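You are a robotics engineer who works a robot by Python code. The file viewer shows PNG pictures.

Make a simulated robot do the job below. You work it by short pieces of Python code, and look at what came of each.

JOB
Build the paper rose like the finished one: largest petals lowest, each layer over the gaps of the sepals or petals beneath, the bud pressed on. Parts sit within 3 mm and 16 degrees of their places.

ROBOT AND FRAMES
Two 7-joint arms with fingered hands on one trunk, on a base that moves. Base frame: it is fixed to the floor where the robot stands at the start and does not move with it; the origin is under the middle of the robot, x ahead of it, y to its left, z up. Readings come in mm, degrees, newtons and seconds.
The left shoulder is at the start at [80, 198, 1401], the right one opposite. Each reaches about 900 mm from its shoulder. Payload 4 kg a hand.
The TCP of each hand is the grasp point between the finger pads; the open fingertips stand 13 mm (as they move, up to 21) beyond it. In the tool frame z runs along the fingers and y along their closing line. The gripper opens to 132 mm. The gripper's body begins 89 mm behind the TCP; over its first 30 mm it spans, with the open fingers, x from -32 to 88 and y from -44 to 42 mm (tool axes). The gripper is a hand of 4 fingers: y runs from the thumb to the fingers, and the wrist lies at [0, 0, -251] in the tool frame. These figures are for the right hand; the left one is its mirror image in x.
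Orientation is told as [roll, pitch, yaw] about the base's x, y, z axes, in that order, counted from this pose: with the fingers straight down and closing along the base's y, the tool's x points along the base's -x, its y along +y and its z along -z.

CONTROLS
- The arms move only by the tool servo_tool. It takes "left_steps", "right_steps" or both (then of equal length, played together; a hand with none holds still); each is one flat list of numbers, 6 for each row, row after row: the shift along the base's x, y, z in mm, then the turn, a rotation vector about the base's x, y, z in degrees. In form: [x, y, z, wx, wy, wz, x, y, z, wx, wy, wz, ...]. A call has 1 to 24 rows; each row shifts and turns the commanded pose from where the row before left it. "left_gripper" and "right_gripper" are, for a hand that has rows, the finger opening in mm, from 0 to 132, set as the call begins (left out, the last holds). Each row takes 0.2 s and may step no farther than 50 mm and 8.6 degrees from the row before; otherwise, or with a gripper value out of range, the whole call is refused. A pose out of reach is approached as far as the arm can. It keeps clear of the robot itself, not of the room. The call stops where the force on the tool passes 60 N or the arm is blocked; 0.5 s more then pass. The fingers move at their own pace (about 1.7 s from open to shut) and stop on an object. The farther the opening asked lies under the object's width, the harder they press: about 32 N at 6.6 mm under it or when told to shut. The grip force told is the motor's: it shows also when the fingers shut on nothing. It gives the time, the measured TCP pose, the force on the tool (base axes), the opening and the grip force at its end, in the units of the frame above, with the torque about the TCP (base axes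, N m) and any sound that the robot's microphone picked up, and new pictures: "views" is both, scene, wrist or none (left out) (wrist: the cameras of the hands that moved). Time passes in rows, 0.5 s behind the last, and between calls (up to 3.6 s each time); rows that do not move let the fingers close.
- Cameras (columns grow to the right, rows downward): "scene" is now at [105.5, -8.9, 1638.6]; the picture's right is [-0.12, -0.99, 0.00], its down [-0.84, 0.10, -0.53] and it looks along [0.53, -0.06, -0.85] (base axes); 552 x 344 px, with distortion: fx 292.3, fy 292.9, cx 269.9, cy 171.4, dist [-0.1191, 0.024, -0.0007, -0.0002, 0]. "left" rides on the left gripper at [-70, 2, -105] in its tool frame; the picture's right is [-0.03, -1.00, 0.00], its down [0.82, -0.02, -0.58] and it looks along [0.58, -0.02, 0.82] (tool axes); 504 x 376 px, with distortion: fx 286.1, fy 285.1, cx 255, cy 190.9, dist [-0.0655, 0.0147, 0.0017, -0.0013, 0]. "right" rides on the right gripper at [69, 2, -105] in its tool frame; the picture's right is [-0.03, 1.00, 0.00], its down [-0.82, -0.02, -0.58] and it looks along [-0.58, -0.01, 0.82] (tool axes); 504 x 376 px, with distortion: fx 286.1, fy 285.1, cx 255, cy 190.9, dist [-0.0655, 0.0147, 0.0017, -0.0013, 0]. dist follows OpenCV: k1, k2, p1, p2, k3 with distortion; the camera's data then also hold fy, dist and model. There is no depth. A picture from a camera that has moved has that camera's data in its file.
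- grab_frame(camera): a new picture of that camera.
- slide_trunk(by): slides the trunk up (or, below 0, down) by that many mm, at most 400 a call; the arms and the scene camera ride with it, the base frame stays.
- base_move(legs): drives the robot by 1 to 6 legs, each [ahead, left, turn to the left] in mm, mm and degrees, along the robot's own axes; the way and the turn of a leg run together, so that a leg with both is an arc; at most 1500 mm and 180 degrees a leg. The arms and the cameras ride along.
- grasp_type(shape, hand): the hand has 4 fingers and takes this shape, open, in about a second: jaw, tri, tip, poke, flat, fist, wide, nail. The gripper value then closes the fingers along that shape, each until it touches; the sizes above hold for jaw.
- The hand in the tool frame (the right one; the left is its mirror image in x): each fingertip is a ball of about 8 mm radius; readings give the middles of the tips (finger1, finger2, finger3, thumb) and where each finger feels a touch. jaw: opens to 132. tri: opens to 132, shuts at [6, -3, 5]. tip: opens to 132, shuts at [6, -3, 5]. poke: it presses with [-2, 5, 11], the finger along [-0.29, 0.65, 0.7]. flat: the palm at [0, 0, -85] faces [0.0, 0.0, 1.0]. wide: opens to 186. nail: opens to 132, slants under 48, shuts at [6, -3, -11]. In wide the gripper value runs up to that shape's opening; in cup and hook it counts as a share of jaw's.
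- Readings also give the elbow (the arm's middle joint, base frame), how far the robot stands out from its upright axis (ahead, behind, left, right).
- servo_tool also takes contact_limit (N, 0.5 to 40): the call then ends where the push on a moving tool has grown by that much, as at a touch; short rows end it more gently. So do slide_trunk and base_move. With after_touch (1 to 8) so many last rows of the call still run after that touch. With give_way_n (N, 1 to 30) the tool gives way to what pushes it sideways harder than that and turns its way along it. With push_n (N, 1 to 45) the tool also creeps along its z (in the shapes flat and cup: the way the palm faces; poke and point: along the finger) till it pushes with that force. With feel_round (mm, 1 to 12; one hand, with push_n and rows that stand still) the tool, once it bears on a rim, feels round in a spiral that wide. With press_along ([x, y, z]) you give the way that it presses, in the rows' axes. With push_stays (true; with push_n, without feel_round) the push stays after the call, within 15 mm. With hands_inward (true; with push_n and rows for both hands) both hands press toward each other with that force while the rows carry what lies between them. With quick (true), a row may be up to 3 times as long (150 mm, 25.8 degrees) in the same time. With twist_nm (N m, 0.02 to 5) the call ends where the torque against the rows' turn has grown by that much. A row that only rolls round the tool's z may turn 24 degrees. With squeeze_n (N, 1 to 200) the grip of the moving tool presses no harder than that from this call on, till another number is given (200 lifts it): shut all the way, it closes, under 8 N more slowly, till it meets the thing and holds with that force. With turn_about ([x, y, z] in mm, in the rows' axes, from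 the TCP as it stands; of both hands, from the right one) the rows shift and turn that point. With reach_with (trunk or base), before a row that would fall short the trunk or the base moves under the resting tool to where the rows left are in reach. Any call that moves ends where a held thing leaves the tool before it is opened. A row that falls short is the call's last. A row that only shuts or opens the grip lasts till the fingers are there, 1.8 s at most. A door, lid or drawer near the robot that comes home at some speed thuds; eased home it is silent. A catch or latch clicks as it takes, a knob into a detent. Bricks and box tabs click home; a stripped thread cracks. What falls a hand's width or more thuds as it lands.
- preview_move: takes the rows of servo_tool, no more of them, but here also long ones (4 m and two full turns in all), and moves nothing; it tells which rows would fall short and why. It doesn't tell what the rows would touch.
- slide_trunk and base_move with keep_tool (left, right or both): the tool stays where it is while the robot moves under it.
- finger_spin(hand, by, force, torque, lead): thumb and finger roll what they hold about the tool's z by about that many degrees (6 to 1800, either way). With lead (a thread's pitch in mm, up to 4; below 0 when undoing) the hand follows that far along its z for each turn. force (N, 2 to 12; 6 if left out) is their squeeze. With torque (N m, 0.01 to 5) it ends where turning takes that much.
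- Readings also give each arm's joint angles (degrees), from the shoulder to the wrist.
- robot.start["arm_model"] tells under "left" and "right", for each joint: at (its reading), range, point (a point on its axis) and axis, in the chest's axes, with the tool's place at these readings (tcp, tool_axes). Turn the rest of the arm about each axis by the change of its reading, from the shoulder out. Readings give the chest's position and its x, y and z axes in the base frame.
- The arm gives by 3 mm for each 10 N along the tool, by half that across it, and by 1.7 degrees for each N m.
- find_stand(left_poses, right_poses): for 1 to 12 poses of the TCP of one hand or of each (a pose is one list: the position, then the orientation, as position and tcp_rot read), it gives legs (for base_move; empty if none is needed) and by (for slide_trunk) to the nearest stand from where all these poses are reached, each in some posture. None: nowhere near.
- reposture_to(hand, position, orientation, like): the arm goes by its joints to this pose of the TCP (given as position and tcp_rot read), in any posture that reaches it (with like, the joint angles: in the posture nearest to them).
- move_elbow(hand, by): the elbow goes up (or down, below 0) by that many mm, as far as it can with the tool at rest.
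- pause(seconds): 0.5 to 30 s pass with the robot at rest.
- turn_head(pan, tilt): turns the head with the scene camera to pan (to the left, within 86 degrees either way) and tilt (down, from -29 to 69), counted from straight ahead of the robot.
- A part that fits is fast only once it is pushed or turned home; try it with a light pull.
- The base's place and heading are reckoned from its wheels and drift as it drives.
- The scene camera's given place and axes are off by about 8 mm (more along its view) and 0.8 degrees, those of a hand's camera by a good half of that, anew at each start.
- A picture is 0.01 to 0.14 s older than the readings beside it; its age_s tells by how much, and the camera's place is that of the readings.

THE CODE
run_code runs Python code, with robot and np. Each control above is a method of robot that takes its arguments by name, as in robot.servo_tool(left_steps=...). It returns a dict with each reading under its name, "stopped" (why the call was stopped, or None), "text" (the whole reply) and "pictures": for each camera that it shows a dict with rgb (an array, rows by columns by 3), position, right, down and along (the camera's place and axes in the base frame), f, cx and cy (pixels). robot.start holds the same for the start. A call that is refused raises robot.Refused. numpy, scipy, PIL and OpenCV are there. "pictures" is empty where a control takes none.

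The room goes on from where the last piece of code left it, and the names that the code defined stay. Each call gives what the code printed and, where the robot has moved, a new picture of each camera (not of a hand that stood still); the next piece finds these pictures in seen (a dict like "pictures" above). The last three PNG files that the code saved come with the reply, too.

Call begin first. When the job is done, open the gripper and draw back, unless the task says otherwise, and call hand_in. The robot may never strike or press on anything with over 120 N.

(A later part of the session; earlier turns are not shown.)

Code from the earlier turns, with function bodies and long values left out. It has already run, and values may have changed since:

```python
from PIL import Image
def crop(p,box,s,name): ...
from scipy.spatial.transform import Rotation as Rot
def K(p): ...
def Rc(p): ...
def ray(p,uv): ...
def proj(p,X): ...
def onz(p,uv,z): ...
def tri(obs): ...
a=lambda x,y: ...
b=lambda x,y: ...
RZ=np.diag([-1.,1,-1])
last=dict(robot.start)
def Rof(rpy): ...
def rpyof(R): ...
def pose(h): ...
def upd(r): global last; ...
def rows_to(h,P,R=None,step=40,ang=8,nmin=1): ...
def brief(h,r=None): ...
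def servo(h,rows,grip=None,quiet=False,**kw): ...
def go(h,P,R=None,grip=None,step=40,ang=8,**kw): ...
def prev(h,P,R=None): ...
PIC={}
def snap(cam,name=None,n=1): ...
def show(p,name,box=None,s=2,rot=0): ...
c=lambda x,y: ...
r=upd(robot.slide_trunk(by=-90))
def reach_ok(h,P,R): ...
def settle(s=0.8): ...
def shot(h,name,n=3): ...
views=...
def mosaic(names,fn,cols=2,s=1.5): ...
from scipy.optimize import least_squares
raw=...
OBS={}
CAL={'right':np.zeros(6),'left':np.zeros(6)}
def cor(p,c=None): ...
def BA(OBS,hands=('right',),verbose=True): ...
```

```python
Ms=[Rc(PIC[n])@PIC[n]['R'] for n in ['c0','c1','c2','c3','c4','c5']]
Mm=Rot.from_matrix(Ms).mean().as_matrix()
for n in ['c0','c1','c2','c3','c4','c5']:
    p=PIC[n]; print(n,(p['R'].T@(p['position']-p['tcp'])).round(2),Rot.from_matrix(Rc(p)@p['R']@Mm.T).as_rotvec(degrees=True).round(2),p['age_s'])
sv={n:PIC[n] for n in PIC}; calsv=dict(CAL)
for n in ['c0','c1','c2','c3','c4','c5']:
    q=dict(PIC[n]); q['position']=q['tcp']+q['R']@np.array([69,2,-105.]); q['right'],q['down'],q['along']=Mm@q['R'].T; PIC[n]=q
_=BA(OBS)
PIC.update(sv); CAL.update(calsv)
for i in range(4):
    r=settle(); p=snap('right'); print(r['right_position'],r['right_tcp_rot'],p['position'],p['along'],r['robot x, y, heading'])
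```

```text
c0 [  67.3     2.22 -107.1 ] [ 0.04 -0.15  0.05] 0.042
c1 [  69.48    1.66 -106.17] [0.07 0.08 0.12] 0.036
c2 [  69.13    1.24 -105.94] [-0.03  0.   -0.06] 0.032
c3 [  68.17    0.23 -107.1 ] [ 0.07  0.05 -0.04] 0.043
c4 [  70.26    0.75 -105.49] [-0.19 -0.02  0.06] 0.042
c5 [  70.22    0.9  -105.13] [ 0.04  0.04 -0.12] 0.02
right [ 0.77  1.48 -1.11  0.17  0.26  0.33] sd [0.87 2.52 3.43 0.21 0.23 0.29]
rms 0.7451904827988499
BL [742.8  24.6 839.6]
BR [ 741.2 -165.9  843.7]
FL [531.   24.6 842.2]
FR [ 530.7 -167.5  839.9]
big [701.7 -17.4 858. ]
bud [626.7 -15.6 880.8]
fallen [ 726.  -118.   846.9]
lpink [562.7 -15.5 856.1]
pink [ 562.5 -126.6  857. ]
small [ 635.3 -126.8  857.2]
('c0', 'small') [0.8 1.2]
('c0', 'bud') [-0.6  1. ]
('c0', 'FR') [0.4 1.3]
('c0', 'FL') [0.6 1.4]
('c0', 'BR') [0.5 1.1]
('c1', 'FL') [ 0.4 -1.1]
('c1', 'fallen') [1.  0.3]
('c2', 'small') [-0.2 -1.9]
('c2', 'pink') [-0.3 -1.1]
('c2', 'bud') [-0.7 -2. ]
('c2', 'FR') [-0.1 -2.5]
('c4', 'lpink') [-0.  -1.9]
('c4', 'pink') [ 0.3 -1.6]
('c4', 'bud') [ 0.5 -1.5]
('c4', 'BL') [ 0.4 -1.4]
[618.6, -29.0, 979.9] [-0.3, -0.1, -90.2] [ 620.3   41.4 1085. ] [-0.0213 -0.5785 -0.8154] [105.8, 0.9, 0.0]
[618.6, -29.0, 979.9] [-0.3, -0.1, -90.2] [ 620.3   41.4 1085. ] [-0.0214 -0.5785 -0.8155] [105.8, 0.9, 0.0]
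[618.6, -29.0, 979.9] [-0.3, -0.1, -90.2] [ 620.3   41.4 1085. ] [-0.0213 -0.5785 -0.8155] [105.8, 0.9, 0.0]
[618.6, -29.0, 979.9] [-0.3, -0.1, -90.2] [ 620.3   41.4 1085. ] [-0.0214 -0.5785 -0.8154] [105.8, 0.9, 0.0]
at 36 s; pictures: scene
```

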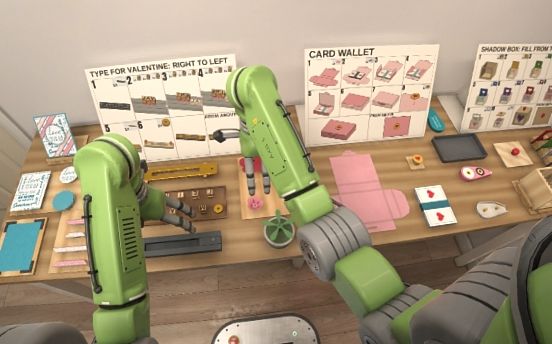

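```python
go('right',[600,-180,1020],[0,0,0])
def Rx(a): return Rot.from_euler('x',a,degrees=True).as_matrix()
def Ry(a): return Rot.from_euler('y',a,degrees=True).as_matrix()
def Rz(a): return Rot.from_euler('z',a,degrees=True).as_matrix()
RL=Rx(-45)@Rz(90)@RZ
print(rpyof(RL))
print(last['left_joint angles'])
reach_ok('left',[540,150,980],Rz(90)@RZ)
reach_ok('left',[540,100,960],RL)
```

```text
right pos [600.7, -179.5, 1020.1] rot [0.6, 0.1, 0.3] F [0.4, 0.7, -0.3] w 132.0 gf 0.0 stop None
[-1.27222187e-14  4.50000000e+01  9.00000000e+01]
[1.5, -47.0, 84.4, 80.8, 107.5, 162.0, -164.0]
at 39 s; pictures: scene, right
```

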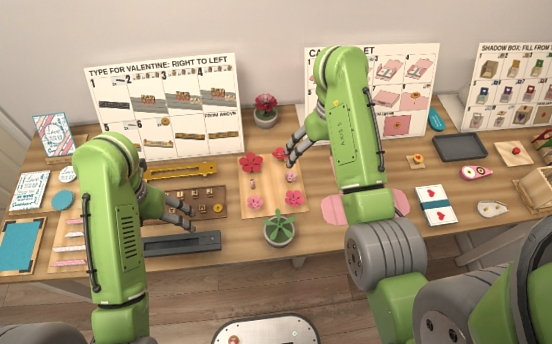

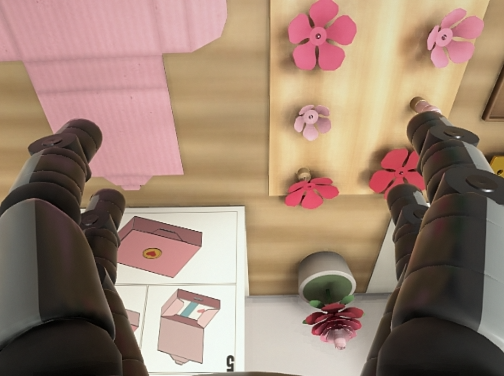

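```python
go('left',[540,150,980],Rz(90)@RZ)
go('left',[540,100,960],RL)
print(last['left_joint angles'],last['left_elbow'])
if reach_ok('left',[480,20,950],RL):
    go('left',[480,20,950],RL)
p=shot('left','l1'); show(p,'a.png',s=3,rot=180)
print(last['left_joint angles'],last['left_elbow'])
```

```text
left pos [538.5, 149.0, 980.0] rot [-0.2, 0.1, 90.2] F [-0.8, -0.3, -0.1] w 131.9 gf 0.1 stop None
left pos [539.5, 101.9, 962.2] rot [-0.2, 45.0, 89.7] F [-0.7, -0.8, -0.2] w 131.9 gf 0.0 stop None
[12.7, -13.4, 41.6, 84.9, 164.6, 153.6, -56.7] [249.0, 213.1, 1056.1]
left hand would fall short: row 2 (row 2: joint 5 at its end (1 is at the shoulder); short by 51.0 mm and 0.0 degrees; another posture of the arm reaches the last pose; with reach_with the robot looks for a place from which the rows are in reach)
left fingertips at the last pose, as now bent (base frame): [[406.0, 28.0, 933.0], [406.0, 3.0, 958.0], [554.0, 2.0, 958.0], [554.0, 28.0, 932.0]]
[12.7, -13.4, 41.6, 84.9, 164.6, 153.5, -56.7] [249.0, 213.1, 1056.1]
at 45 s; pictures: scene, left, a.png
```

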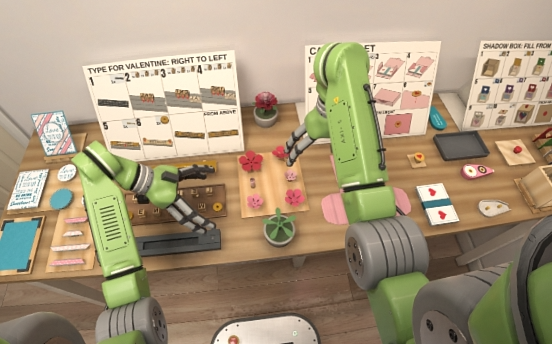

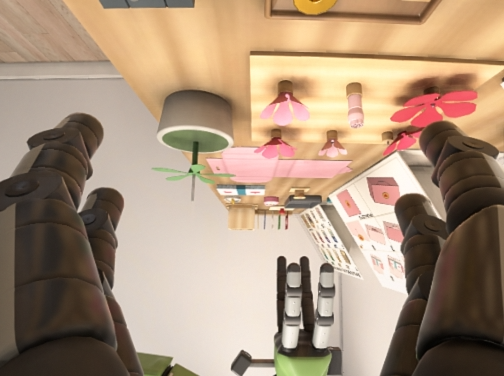

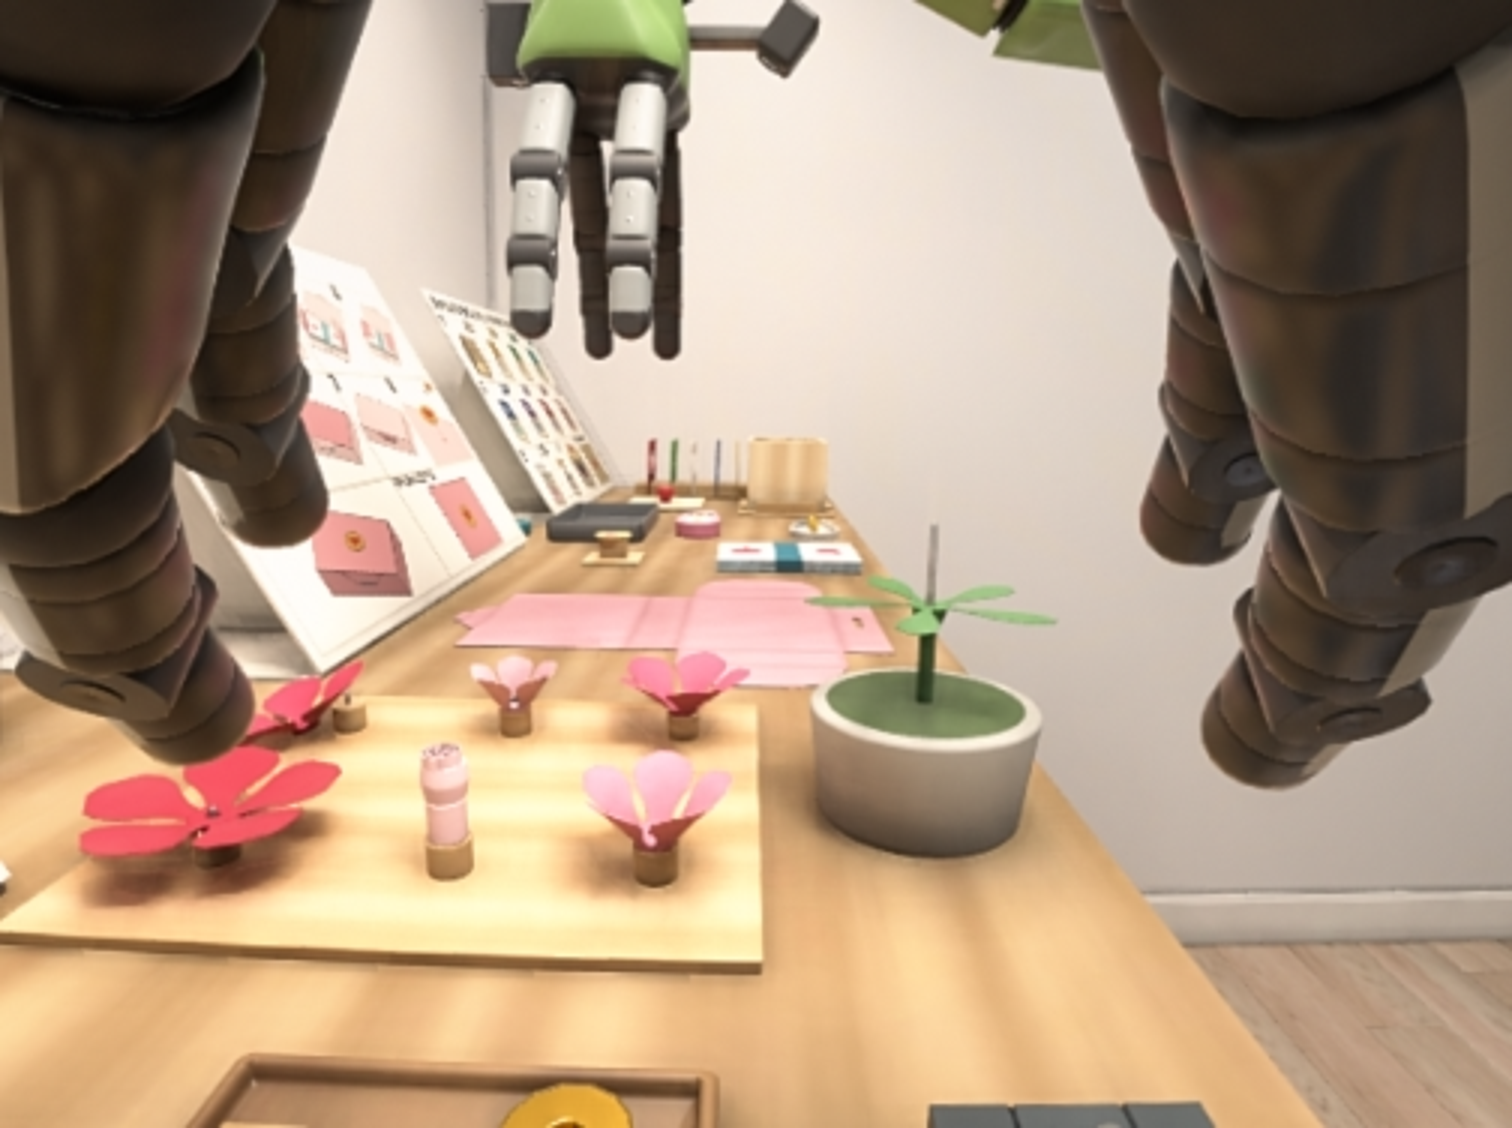

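```python
for P in ([630,80,930],[630,40,900]):
    if reach_ok('left',P,RL): go('left',P,RL)
p=shot('left','l2',4); show(p,'a.png',s=3,rot=180)
show(p,'b.png',box=(110,70,400,200),s=5,rot=180)
print(last['left_joint angles'],last['left_elbow'])
```

```text
left hand would fall short: row 1, 2 (row 1: joint 5 at its end (1 is at the shoulder); short by 13.0 mm and 0.0 degrees; another posture of the arm reaches the last pose; with reach_with the robot looks for a place from which the rows are in reach)
left fingertips at the last pose, as now bent (base frame): [[556.0, 88.0, 913.0], [556.0, 62.0, 939.0], [704.0, 63.0, 938.0], [704.0, 88.0, 913.0]]
left hand would fall short: row 1, 2, 3 (row 1: joint 5 at its end (1 is at the shoulder); short by 17.0 mm and 0.0 degrees; another posture of the arm reaches the last pose; with reach_with the robot looks for a place from which the rows are in reach)
left fingertips at the last pose, as now bent (base frame): [[556.0, 48.0, 883.0], [557.0, 23.0, 909.0], [705.0, 23.0, 908.0], [704.0, 48.0, 883.0]
[12.7, -13.4, 41.6, 84.9, 164.6, 153.5, -56.7] [249.0, 213.1, 1056.1]
at 46 s; pictures: scene, a.png, b.png
```

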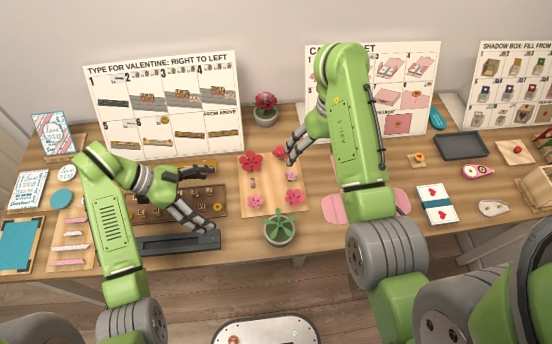

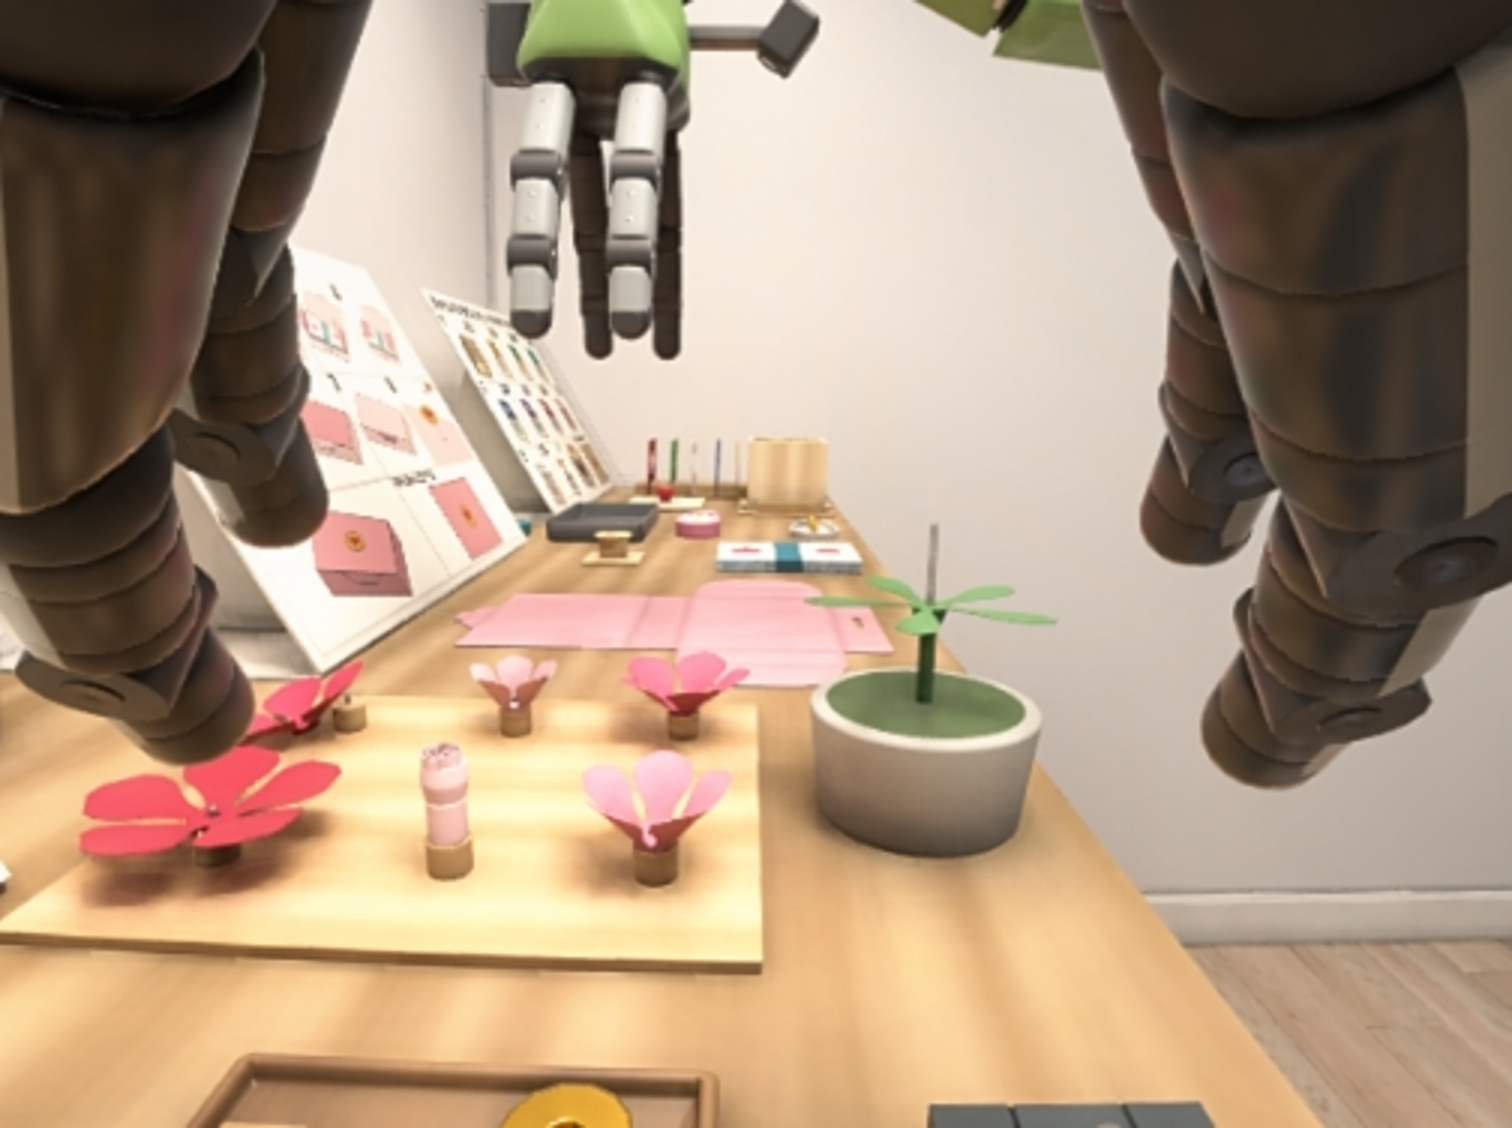

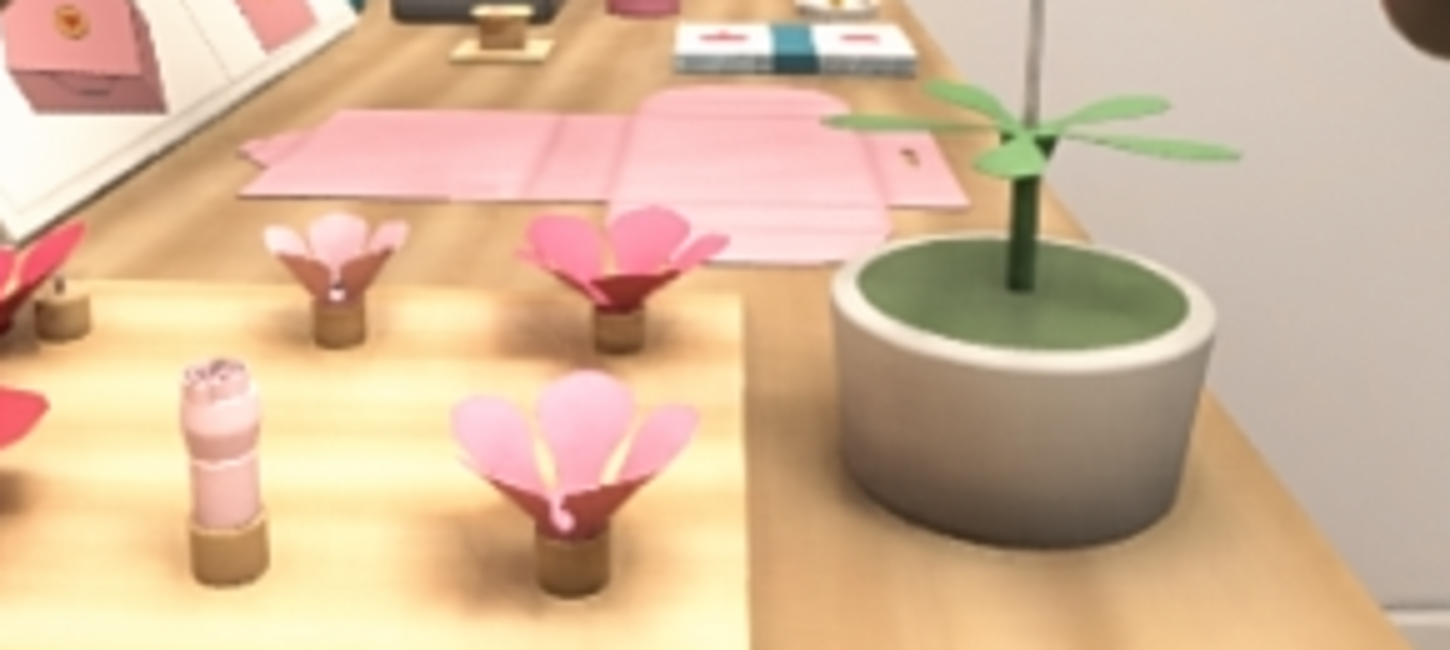

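```python
AM=robot.start['arm_model']
def fk(h,q,pts=False):
    m=AM[h]; R=np.eye(3); t=np.zeros(3); P=[]
    for i in range(7):
        pt=np.array(m['point'][i]); ax=np.array(m['axis'][i]); ax=ax/np.linalg.norm(ax)
        P.append(R@pt+t)
        Ri=Rot.from_rotvec(ax*np.radians(q[i]-m['at'][i])).as_matrix()
        t=t+R@(pt-Ri@pt); R=R@Ri
    C=np.array(last['chest axes']).T; c0=np.array(last['chest position'])
    pos=C@(R@np.array(m['tcp'])+t)+c0; Rt=C@R@np.array(m['tool_axes']).T
    if pts: return pos,Rt,[C@p+c0 for p in P]
    return pos,Rt
print(fk('left',last['left_joint angles'])[0],last['left_position'],rpyof(fk('left',last['left_joint angles'])[1]))
def ik(h,P,R,q0):
    rg=np.array(AM[h]['range'])
    def f(q):
        p,Rt=fk(h,q); return np.concatenate([p-P,3*Rot.from_matrix(Rt@R.T).as_rotvec(degrees=True),0.01*(q-q0)])
    s=least_squares(f,np.clip(q0,rg[:,0]+2,rg[:,1]-2),bounds=(rg[:,0]+1,rg[:,1]-1))
    return s.x,np.linalg.norm(s.fun[:6])
def iks(h,P,R,n=25):
    rg=np.array(AM[h]['range']); out=[]; rs=np.random.RandomState(0)
    for i in range(n):
        q0=np.array([0,0,50,70,0,0,0.])+np.array([0,0,0,0,1,1,1])*rs.uniform(-160,160,7)
        q,e=ik(h,np.array(P,float),R,q0)
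        if e<1 and not any(np.abs(q-o)[4:].max()<25 for o in out): out.append(q)
    return out
for P,R in [([630,40,900],RL),([480,20,950],RL),([440,10,950],Rz(30)@RL),([600,30,900],Rz(30)@RL)]:
    print(P)
    for q in iks('left',P,R): print('  ',q.round(0),fk('left',q,True)[2][3].round(0))
```

```text
[538.97593891 100.7298456  961.23044958] [539.2, 101.9, 961.8] [-0.28361451 44.91176494 89.5414007 ]
[630, 40, 900]
   [   3.    4.   33.   62.   87. -121. -134.] [ 323.  204. 1068.]
[480, 20, 950]
   [   0.  -30.   47.   94.   95. -132. -116.] [ 182.  197. 1052.]
[440, 10, 950]
   [ -11.  -49.   37.  121.   61.  -92. -110.] [  56.  222. 1066.]
[600, 30, 900]
   [  -2.  -40.   79.   52. -163.   81.    1.] [ 206.  196. 1110.]
   [  -2.  -38.   73.   57.   63.  -83. -130.] [ 205.  196. 1099.]
at 46 s; pictures: none, as the robot has not moved
```

```python
P=[520,170,1030]
if reach_ok('left',P,RL):
    go('left',P,RL)
    qs=iks('left',P,RL); print([q.round(0) for q in qs])
    q=[q for q in qs if q[5]<0 and q[4]>0]
    print(q)
```

```text
left pos [519.4, 169.0, 1030.6] rot [0.3, 45.1, 90.1] F [0.0, 0.0, -0.4] w 131.9 gf 0.2 stop None
[]
[]
at 47 s; pictures: scene, left
```

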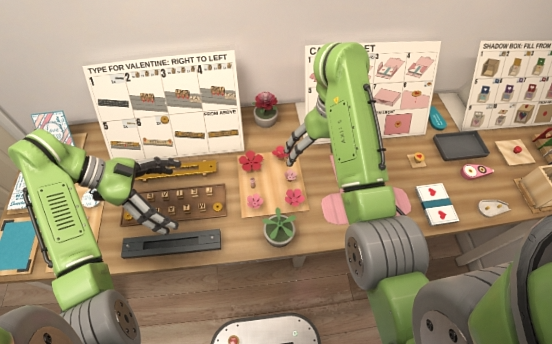

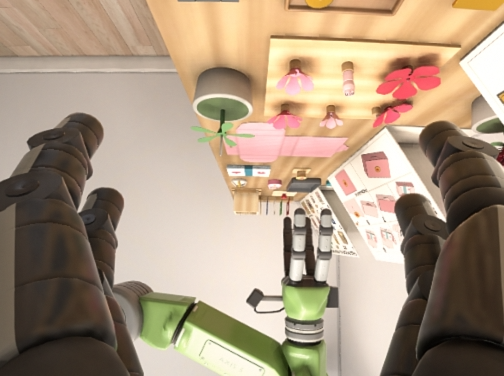

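```python
p=shot('left','l3')
print(last['left_joint angles'])
for P,R in [([540,120,1000],RL),([560,140,1020],Rz(15)@RL),([540,150,1020],Rz(30)@RL),([560,100,1020],RL)]:
    print(P)
    for q in iks('left',P,R,15): print('  ',q.round(0),fk('left',q,True)[2][3].round(0))
```

```text
[23.6, -34.9, 94.5, 47.0, 152.1, 165.0, -79.7]
[540, 120, 1000]
   [  15.  -25.   70.   66.  115. -155. -109.] [ 253.  218. 1102.]
   [ 15. -19.  59.  75. 157. 163. -65.] [ 258.  220. 1083.]
[560, 140, 1020]
   [  19.  -24.   63.   79.  108. -146. -103.] [ 243.  220. 1086.]
   [ 19.  -5.  29. 103. 160. 163. -47.] [ 264.  227. 1041.]
[540, 150, 1020]
   [  21.  -32.   56.   98.   97. -135. -100.] [ 192.  203. 1067.]
[560, 100, 1020]
   [  12.  -20.   69.   65.  114. -153. -106.] [ 273.  218. 1107.]
   [ 12. -12.  54.  77. 158. 163. -59.] [ 281.  220. 1083.]
at 48 s; pictures: scene
```

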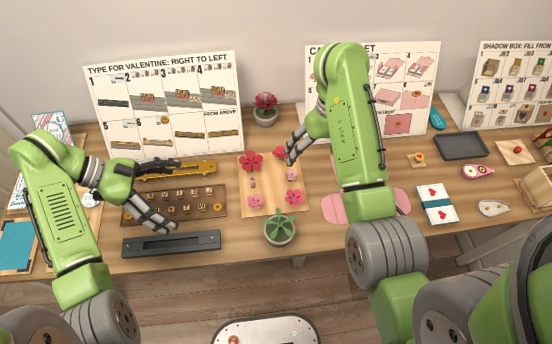

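```python
P=[470,110,1010]
qs=iks('left',P,RL,20); print([q.round(0) for q in qs])
q=[q for q in qs if q[5]<0 and q[4]>0]
print(reach_ok('left',[470,170,1010],RL))
```

```text
[array([  17.,  -46.,   81.,   76.,  118., -158., -108.]), array([ 17., -43.,  75.,  80., 156., 163., -68.])]
left hand would fall short: row 1 (row 1: the arm would meet the robot's body; short by 36.0 mm and 0.0 degrees; the last pose is in reach with the trunk moved by 50.0 mm; with reach_with the robot looks for a place from which the rows are in reach)
left fingertips at the last pose, as now bent (base frame): [[397.0, 179.0, 992.0], [397.0, 153.0, 1018.0], [545.0, 154.0, 1018.0], [545.0, 179.0, 992
False
at 48 s; pictures: scene
```

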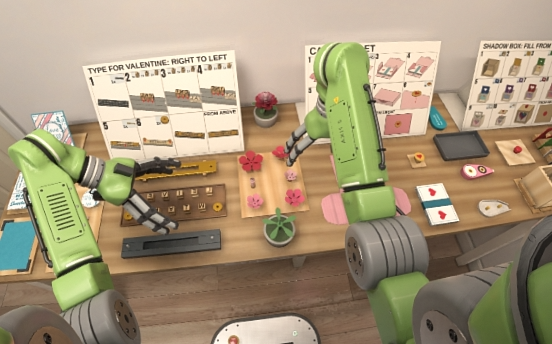

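```python
P=[520,130,1010];R=Rz(30)@RL
qs=iks('left',P,R,20); print([q.round(0) for q in qs])
q=[q for q in qs if q[5]<0 and q[4]>0][0]
q0=np.array(last['left_joint angles'])
for s in np.linspace(0,1,9): print(fk('left',q0+(q-q0)*s)[0].round(0))
```

```text
[array([  19.,  -36.,   53.,  104.,   94., -132., -102.])]
[ 519.  169. 1030.]
[555. 309. 957.]
[608. 446. 998.]
[ 659.  504. 1123.]
[ 691.  450. 1254.]
[ 691.  315. 1316.]
[ 659.  171. 1272.]
[ 599.   96. 1146.]
[ 520.  130. 1010.]
at 48 s; pictures: none, as the robot has not moved
```

```python
try:
    r=upd(robot.reposture_to(hand='left',position=P,orientation=[float(x) for x in rpyof(R)],like=[float(x) for x in q]))
    print(r['text'])
except robot.Refused as e: print('refused',e)
```

```text
t: 54.9
left_position: [519.7, 129.7, 1011.0]
left_tcp_rot: [-0.1, 45.0, 120.1]
left_ft_force: [-0.3, -0.9, -0.3]
left_moment: [0.01, 0.04, -0.01]
left_grip_width: 131.9
left_grip_force: 0.1
left_shape: jaw
left_fingertips: [[-18.2, 73.8, 4.6], [18.4, 73.7, 5.3], [18.3, -73.8, 5.1], [-17.3, -74.0, 5.1]]
left_joint angles: [18.9, -36.3, 53.3, 104.7, 94.1, -132.0, -101.5]
left_elbow: [163.4, 194.3, 1059.7]
right_position: [600.6, -179.3, 1020.2]
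right_tcp_rot: [0.6, 0.1, 0.2]
right_ft_force: [0.3, 0.5, -0.4]
right_moment: [0.02, -0.03, -0.01]
right_grip_width: 132.0
right_grip_force: 0.1
right_shape: jaw
right_fingertips: [[18.1, 74.1, 4.7], [-17.7, 74.3, 5.2], [-17.5, -73.9, 5.0], [18.0, -74.6, 5.1]]
right_joint angles: [-2.0, -15.8, 92.7, 37.5, 117.1, 151.9, 28.7]
right_elbow: [307.2, -192.2, 1179.7]
trunk travel left (down, up): [-758.0, 82.0]
robot x, y, heading: [105.8, 0.9, 0.0]
stands out: [560.0, 275.0, 343.0, 275.0]
chest position: [101.4, 0.7, 1344.8]
chest axes: [[1.0, 0.0006, -0.0014], [-0.0006, 1.0, -0.0001], [0.0014, 0.0001, 1.0]]
head pan, tilt: [-6.8, 57.8]
at 55 s; pictures: scene, left
```

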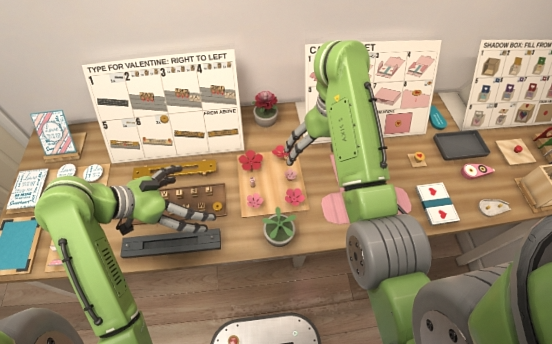

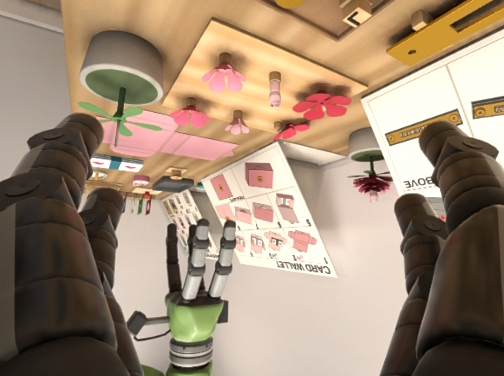

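```python
shot('left','l4')
for P in ([600,60,950],[630,20,905]):
    if reach_ok('left',P,RL): go('left',P,RL)
p=shot('left','l5',4); show(p,'a.png',s=3,rot=180)
print(last['left_joint angles'],last['left_elbow'])
```

```text
left pos [601.0, 61.8, 949.1] rot [0.0, 44.8, 89.7] F [0.6, -0.1, -0.4] w 131.9 gf 0.1 stop None
left pos [629.8, 19.7, 906.4] rot [0.4, 45.4, 90.2] F [-0.1, 0.4, 0.2] w 131.9 gf 0.0 stop None
[0.0, 5.2, 30.4, 66.1, 87.9, -121.7, -129.7] [323.0, 197.8, 1058.8]
at 59 s; pictures: scene, left, a.png
```

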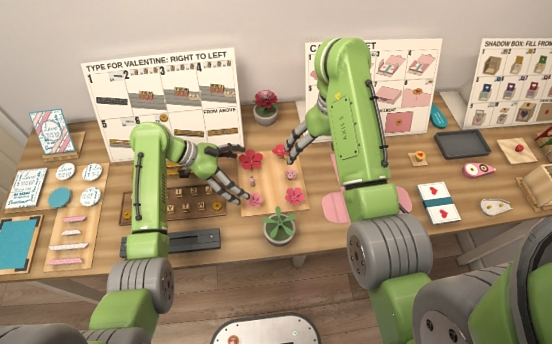

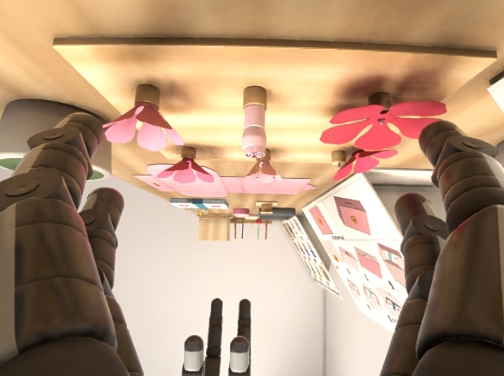

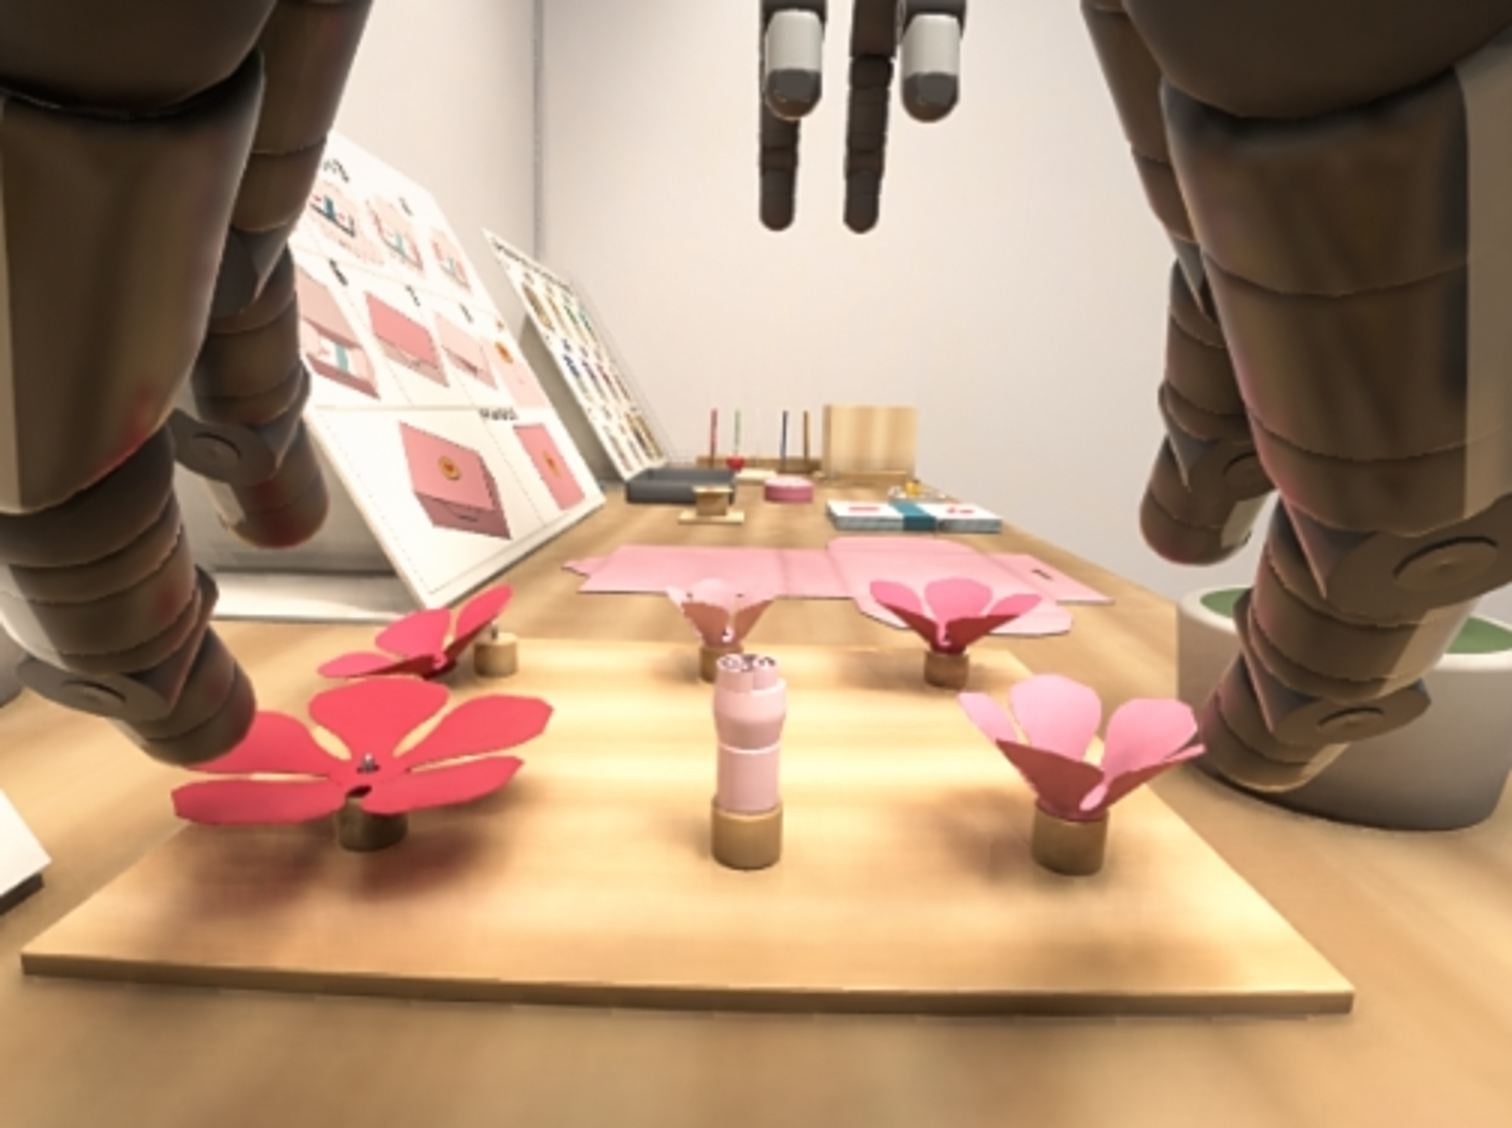

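```python
go('left',[630,50,960],RL,quiet=True)
for P in ([540,40,990],[480,15,955]):
    if reach_ok('left',P,RL): go('left',P,RL)
p=shot('left','l6',4); show(p,'a.png',s=3,rot=180)
print(last['left_joint angles'],last['left_elbow'])
```

```text
left pos [539.1, 40.9, 991.4] rot [0.0, 44.7, 89.8] F [-0.3, -0.7, 0.3] w 131.9 gf 0.0 stop None
left pos [478.6, 14.5, 953.4] rot [0.2, 45.1, 90.2] F [-0.3, 0.4, -0.6] w 131.9 gf 0.2 stop None
[-1.0, -29.3, 47.3, 95.3, 96.9, -133.8, -112.8] [186.2, 196.9, 1044.6]
at 64 s; pictures: scene, left, a.png
```

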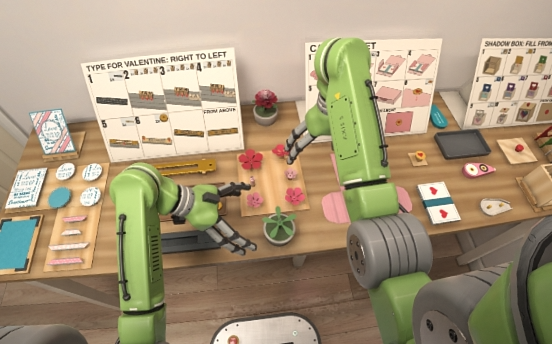

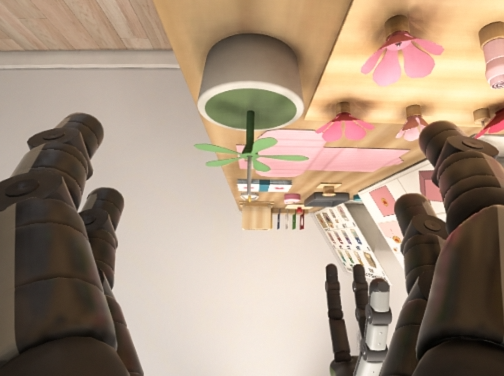

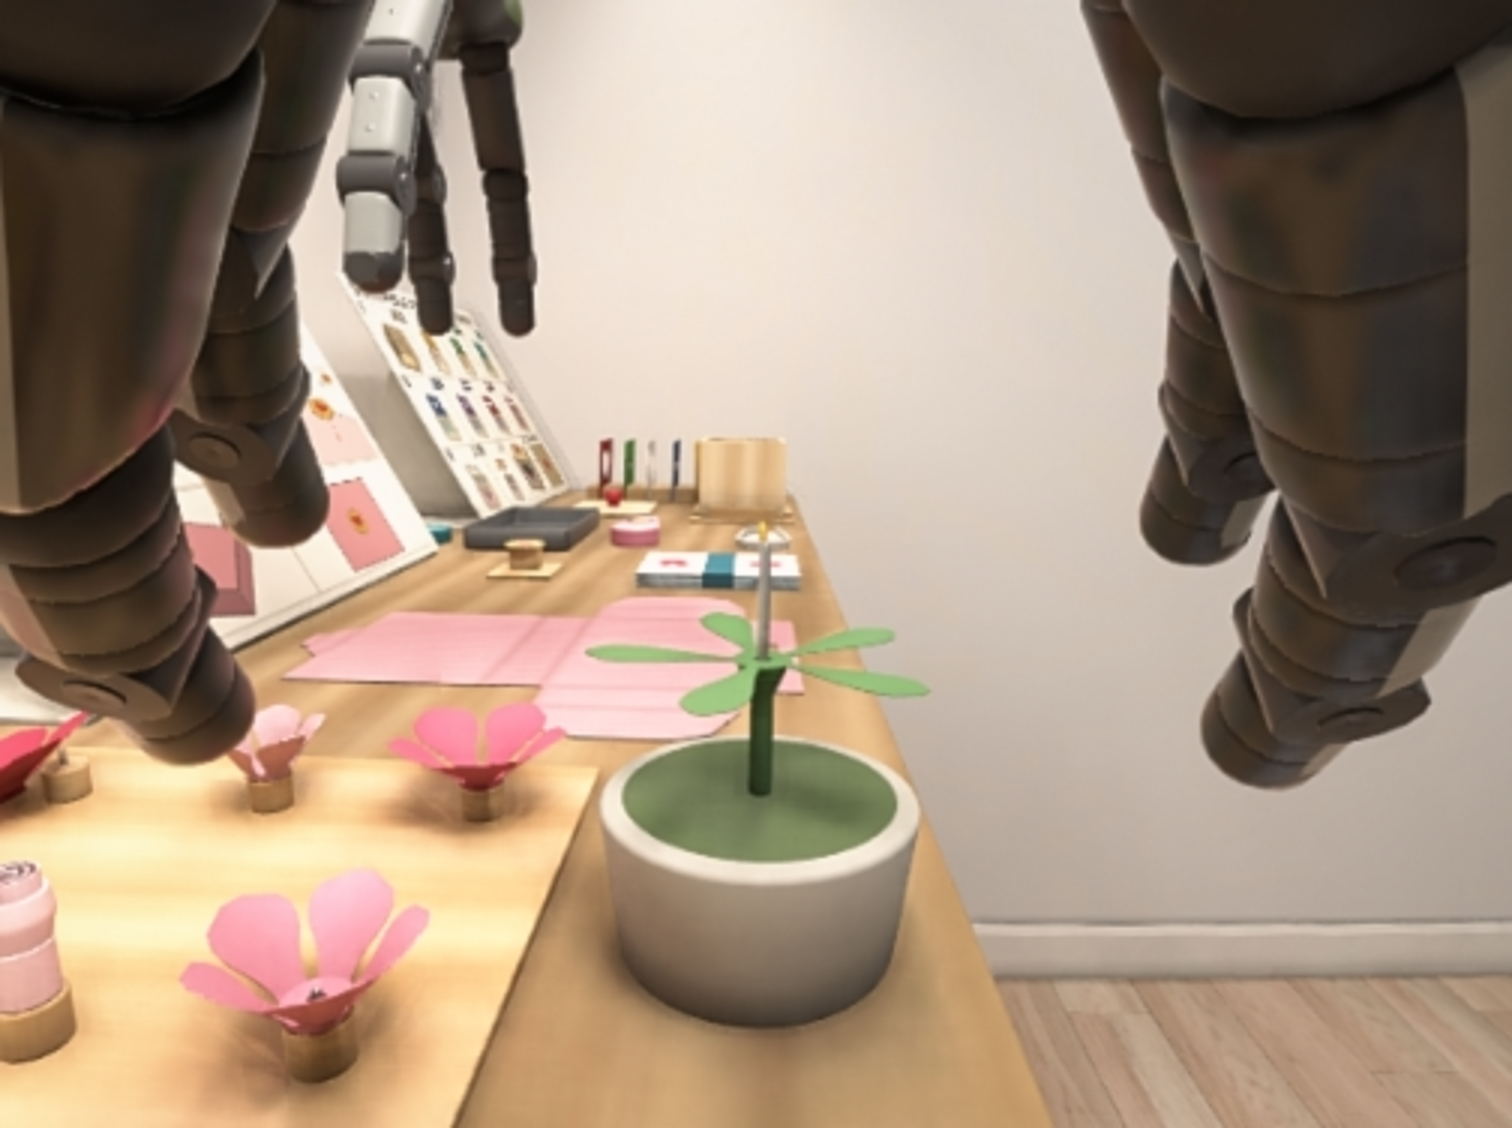

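```python
go('left',[480,110,955],RL); shot('left','l7')
for n,P,R in [('s0',[530,-68,1000],[0,0,0]),('s1',[470,-68,990],[0,0,0]),('s2',[480,-70,990],[0,0,60])]:
    if reach_ok('right',P,R):
        go('right',P,R); shot('right',n); print(last['right_joint angles'])
mosaic([n for n in ['s0','s1','s2','l7'] if n in PIC],'a.png')
```

```text
left pos [479.9, 108.5, 957.1] rot [0.2, 45.2, 90.2] F [0.3, -1.0, 0.4] w 131.9 gf 0.2 stop None
right pos [528.5, -65.4, 1001.0] rot [-0.5, -0.2, 0.1] F [-0.1, -0.3, 0.2] w 132.0 gf 0.0 stop None
[-20.9, -29.5, 93.1, 53.9, 107.7, 161.5, 38.7]
right pos [470.3, -68.6, 990.9] rot [-0.1, 0.3, -0.2] F [0.6, 0.2, 0.1] w 132.0 gf 0.1 stop None
[-24.0, -46.1, 94.9, 68.7, 106.8, 162.9, 40.9]
right pos [479.2, -72.2, 987.9] rot [0.1, 0.0, 60.1] F [0.6, 0.0, 0.3] w 132.0 gf 0.1 stop None
[-22.5, -44.9, 96.3, 65.1, 111.1, 158.3, -16.3]
at 73 s; pictures: scene, right, left, a.png
```

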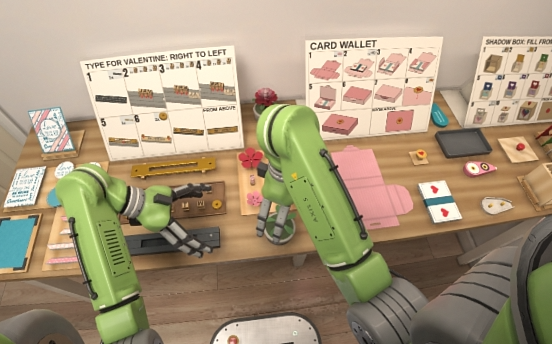

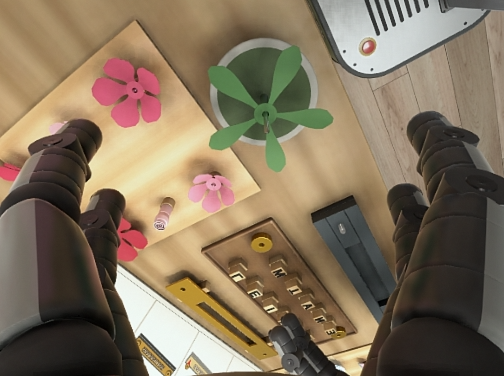

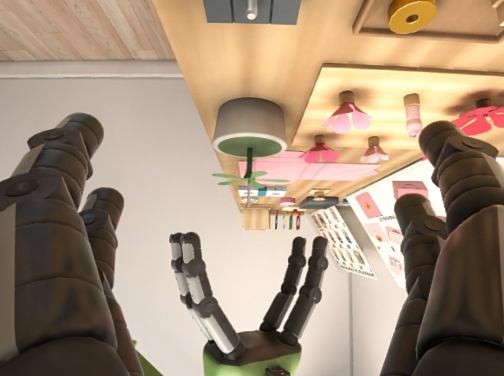

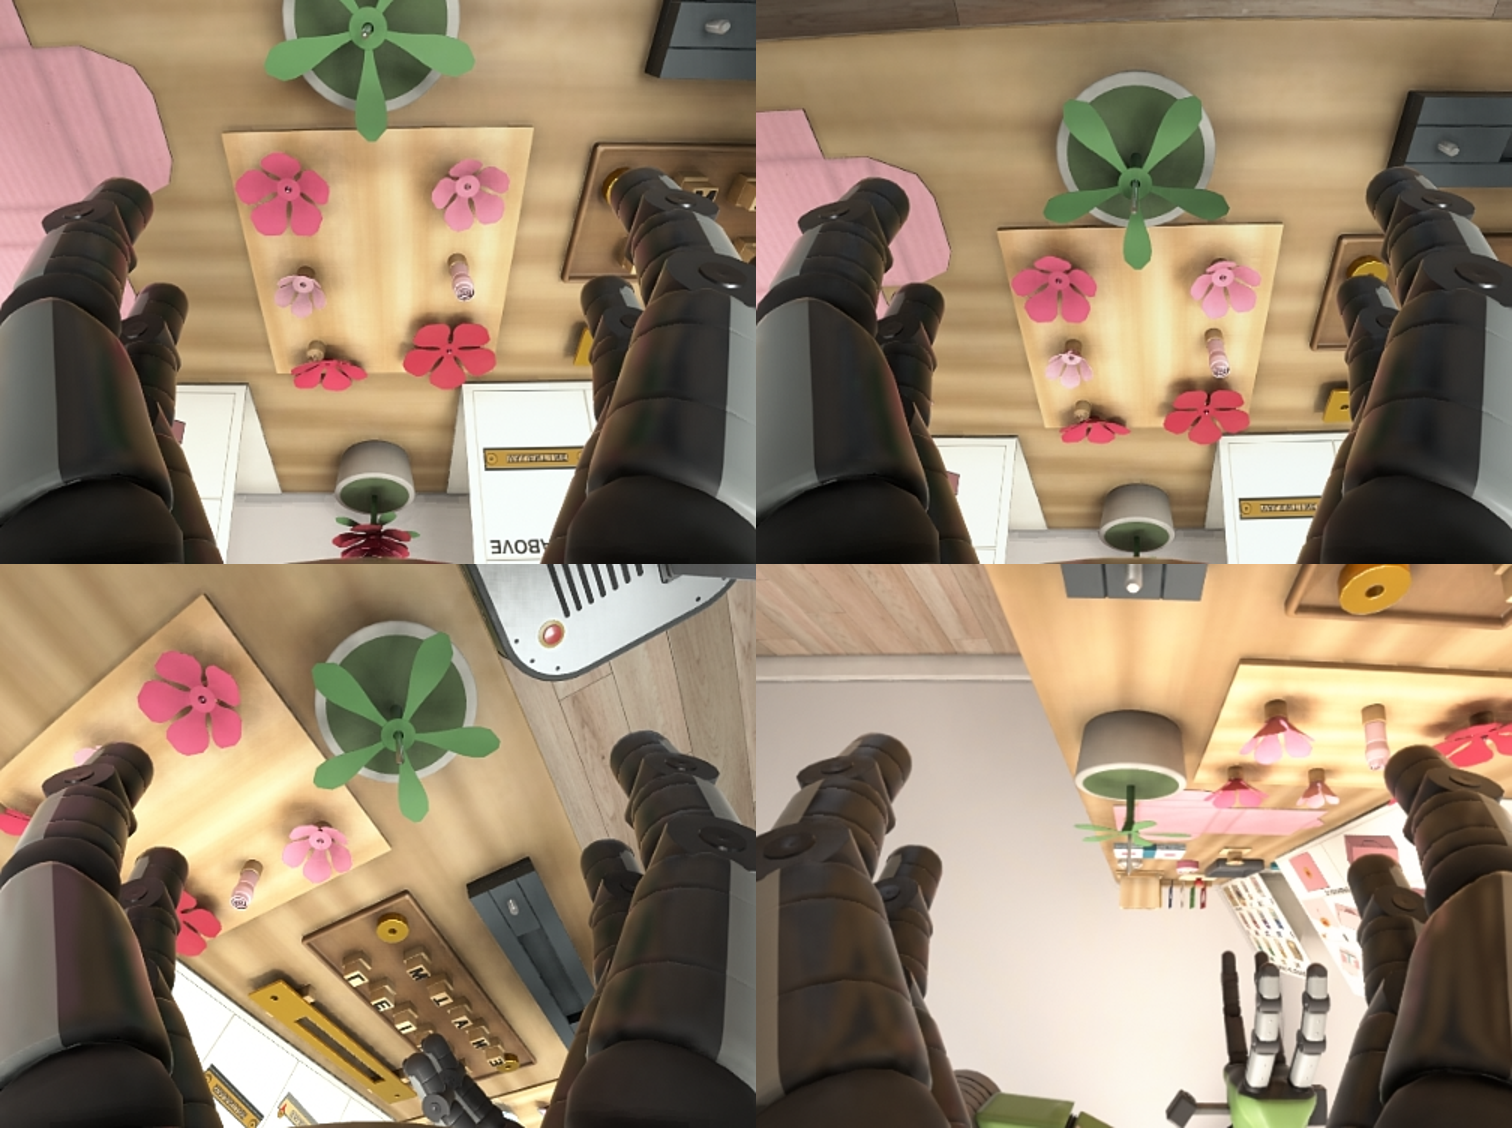

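```python
go('right',[560,-90,1010],[0,0,0])
for n,P,R in [('m0',[740,-90,1030],[0,-15,0]),('m1',[770,-90,960],[0,-35,0])]:
    if reach_ok('right',P,R):
        go('right',P,R); shot('right',n,4); print(last['right_joint angles'])
for n,f in (('m0','a.png'),('m1','b.png')):
    if n in PIC:
        u=proj(cor(PIC[n]),[920,-83,920])[0]; show(PIC[n],f,box=(int(u[0]-70),int(u[1]-70),int(u[0]+70),int(u[1]+70)),s=7,rot=180)
```

```text
right pos [561.9, -91.1, 1011.8] rot [-0.2, -0.4, 0.1] F [0.5, -0.7, 0.3] w 132.0 gf 0.0 stop None
right pos [739.8, -89.2, 1024.6] rot [0.3, -14.7, 0.0] F [-0.3, 0.0, -0.4] w 132.0 gf 0.1 stop None
[-12.2, 16.9, 56.1, 46.2, 128.8, 131.9, 52.9]
right pos [768.6, -90.1, 961.9] rot [-0.1, -34.9, 0.0] F [-0.5, 0.6, -0.2] w 132.0 gf 0.1 stop None
[-13.5, 3.4, 46.0, 64.5, 143.4, 95.3, 73.8]
at 80 s; pictures: scene, right, a.png, b.png
```

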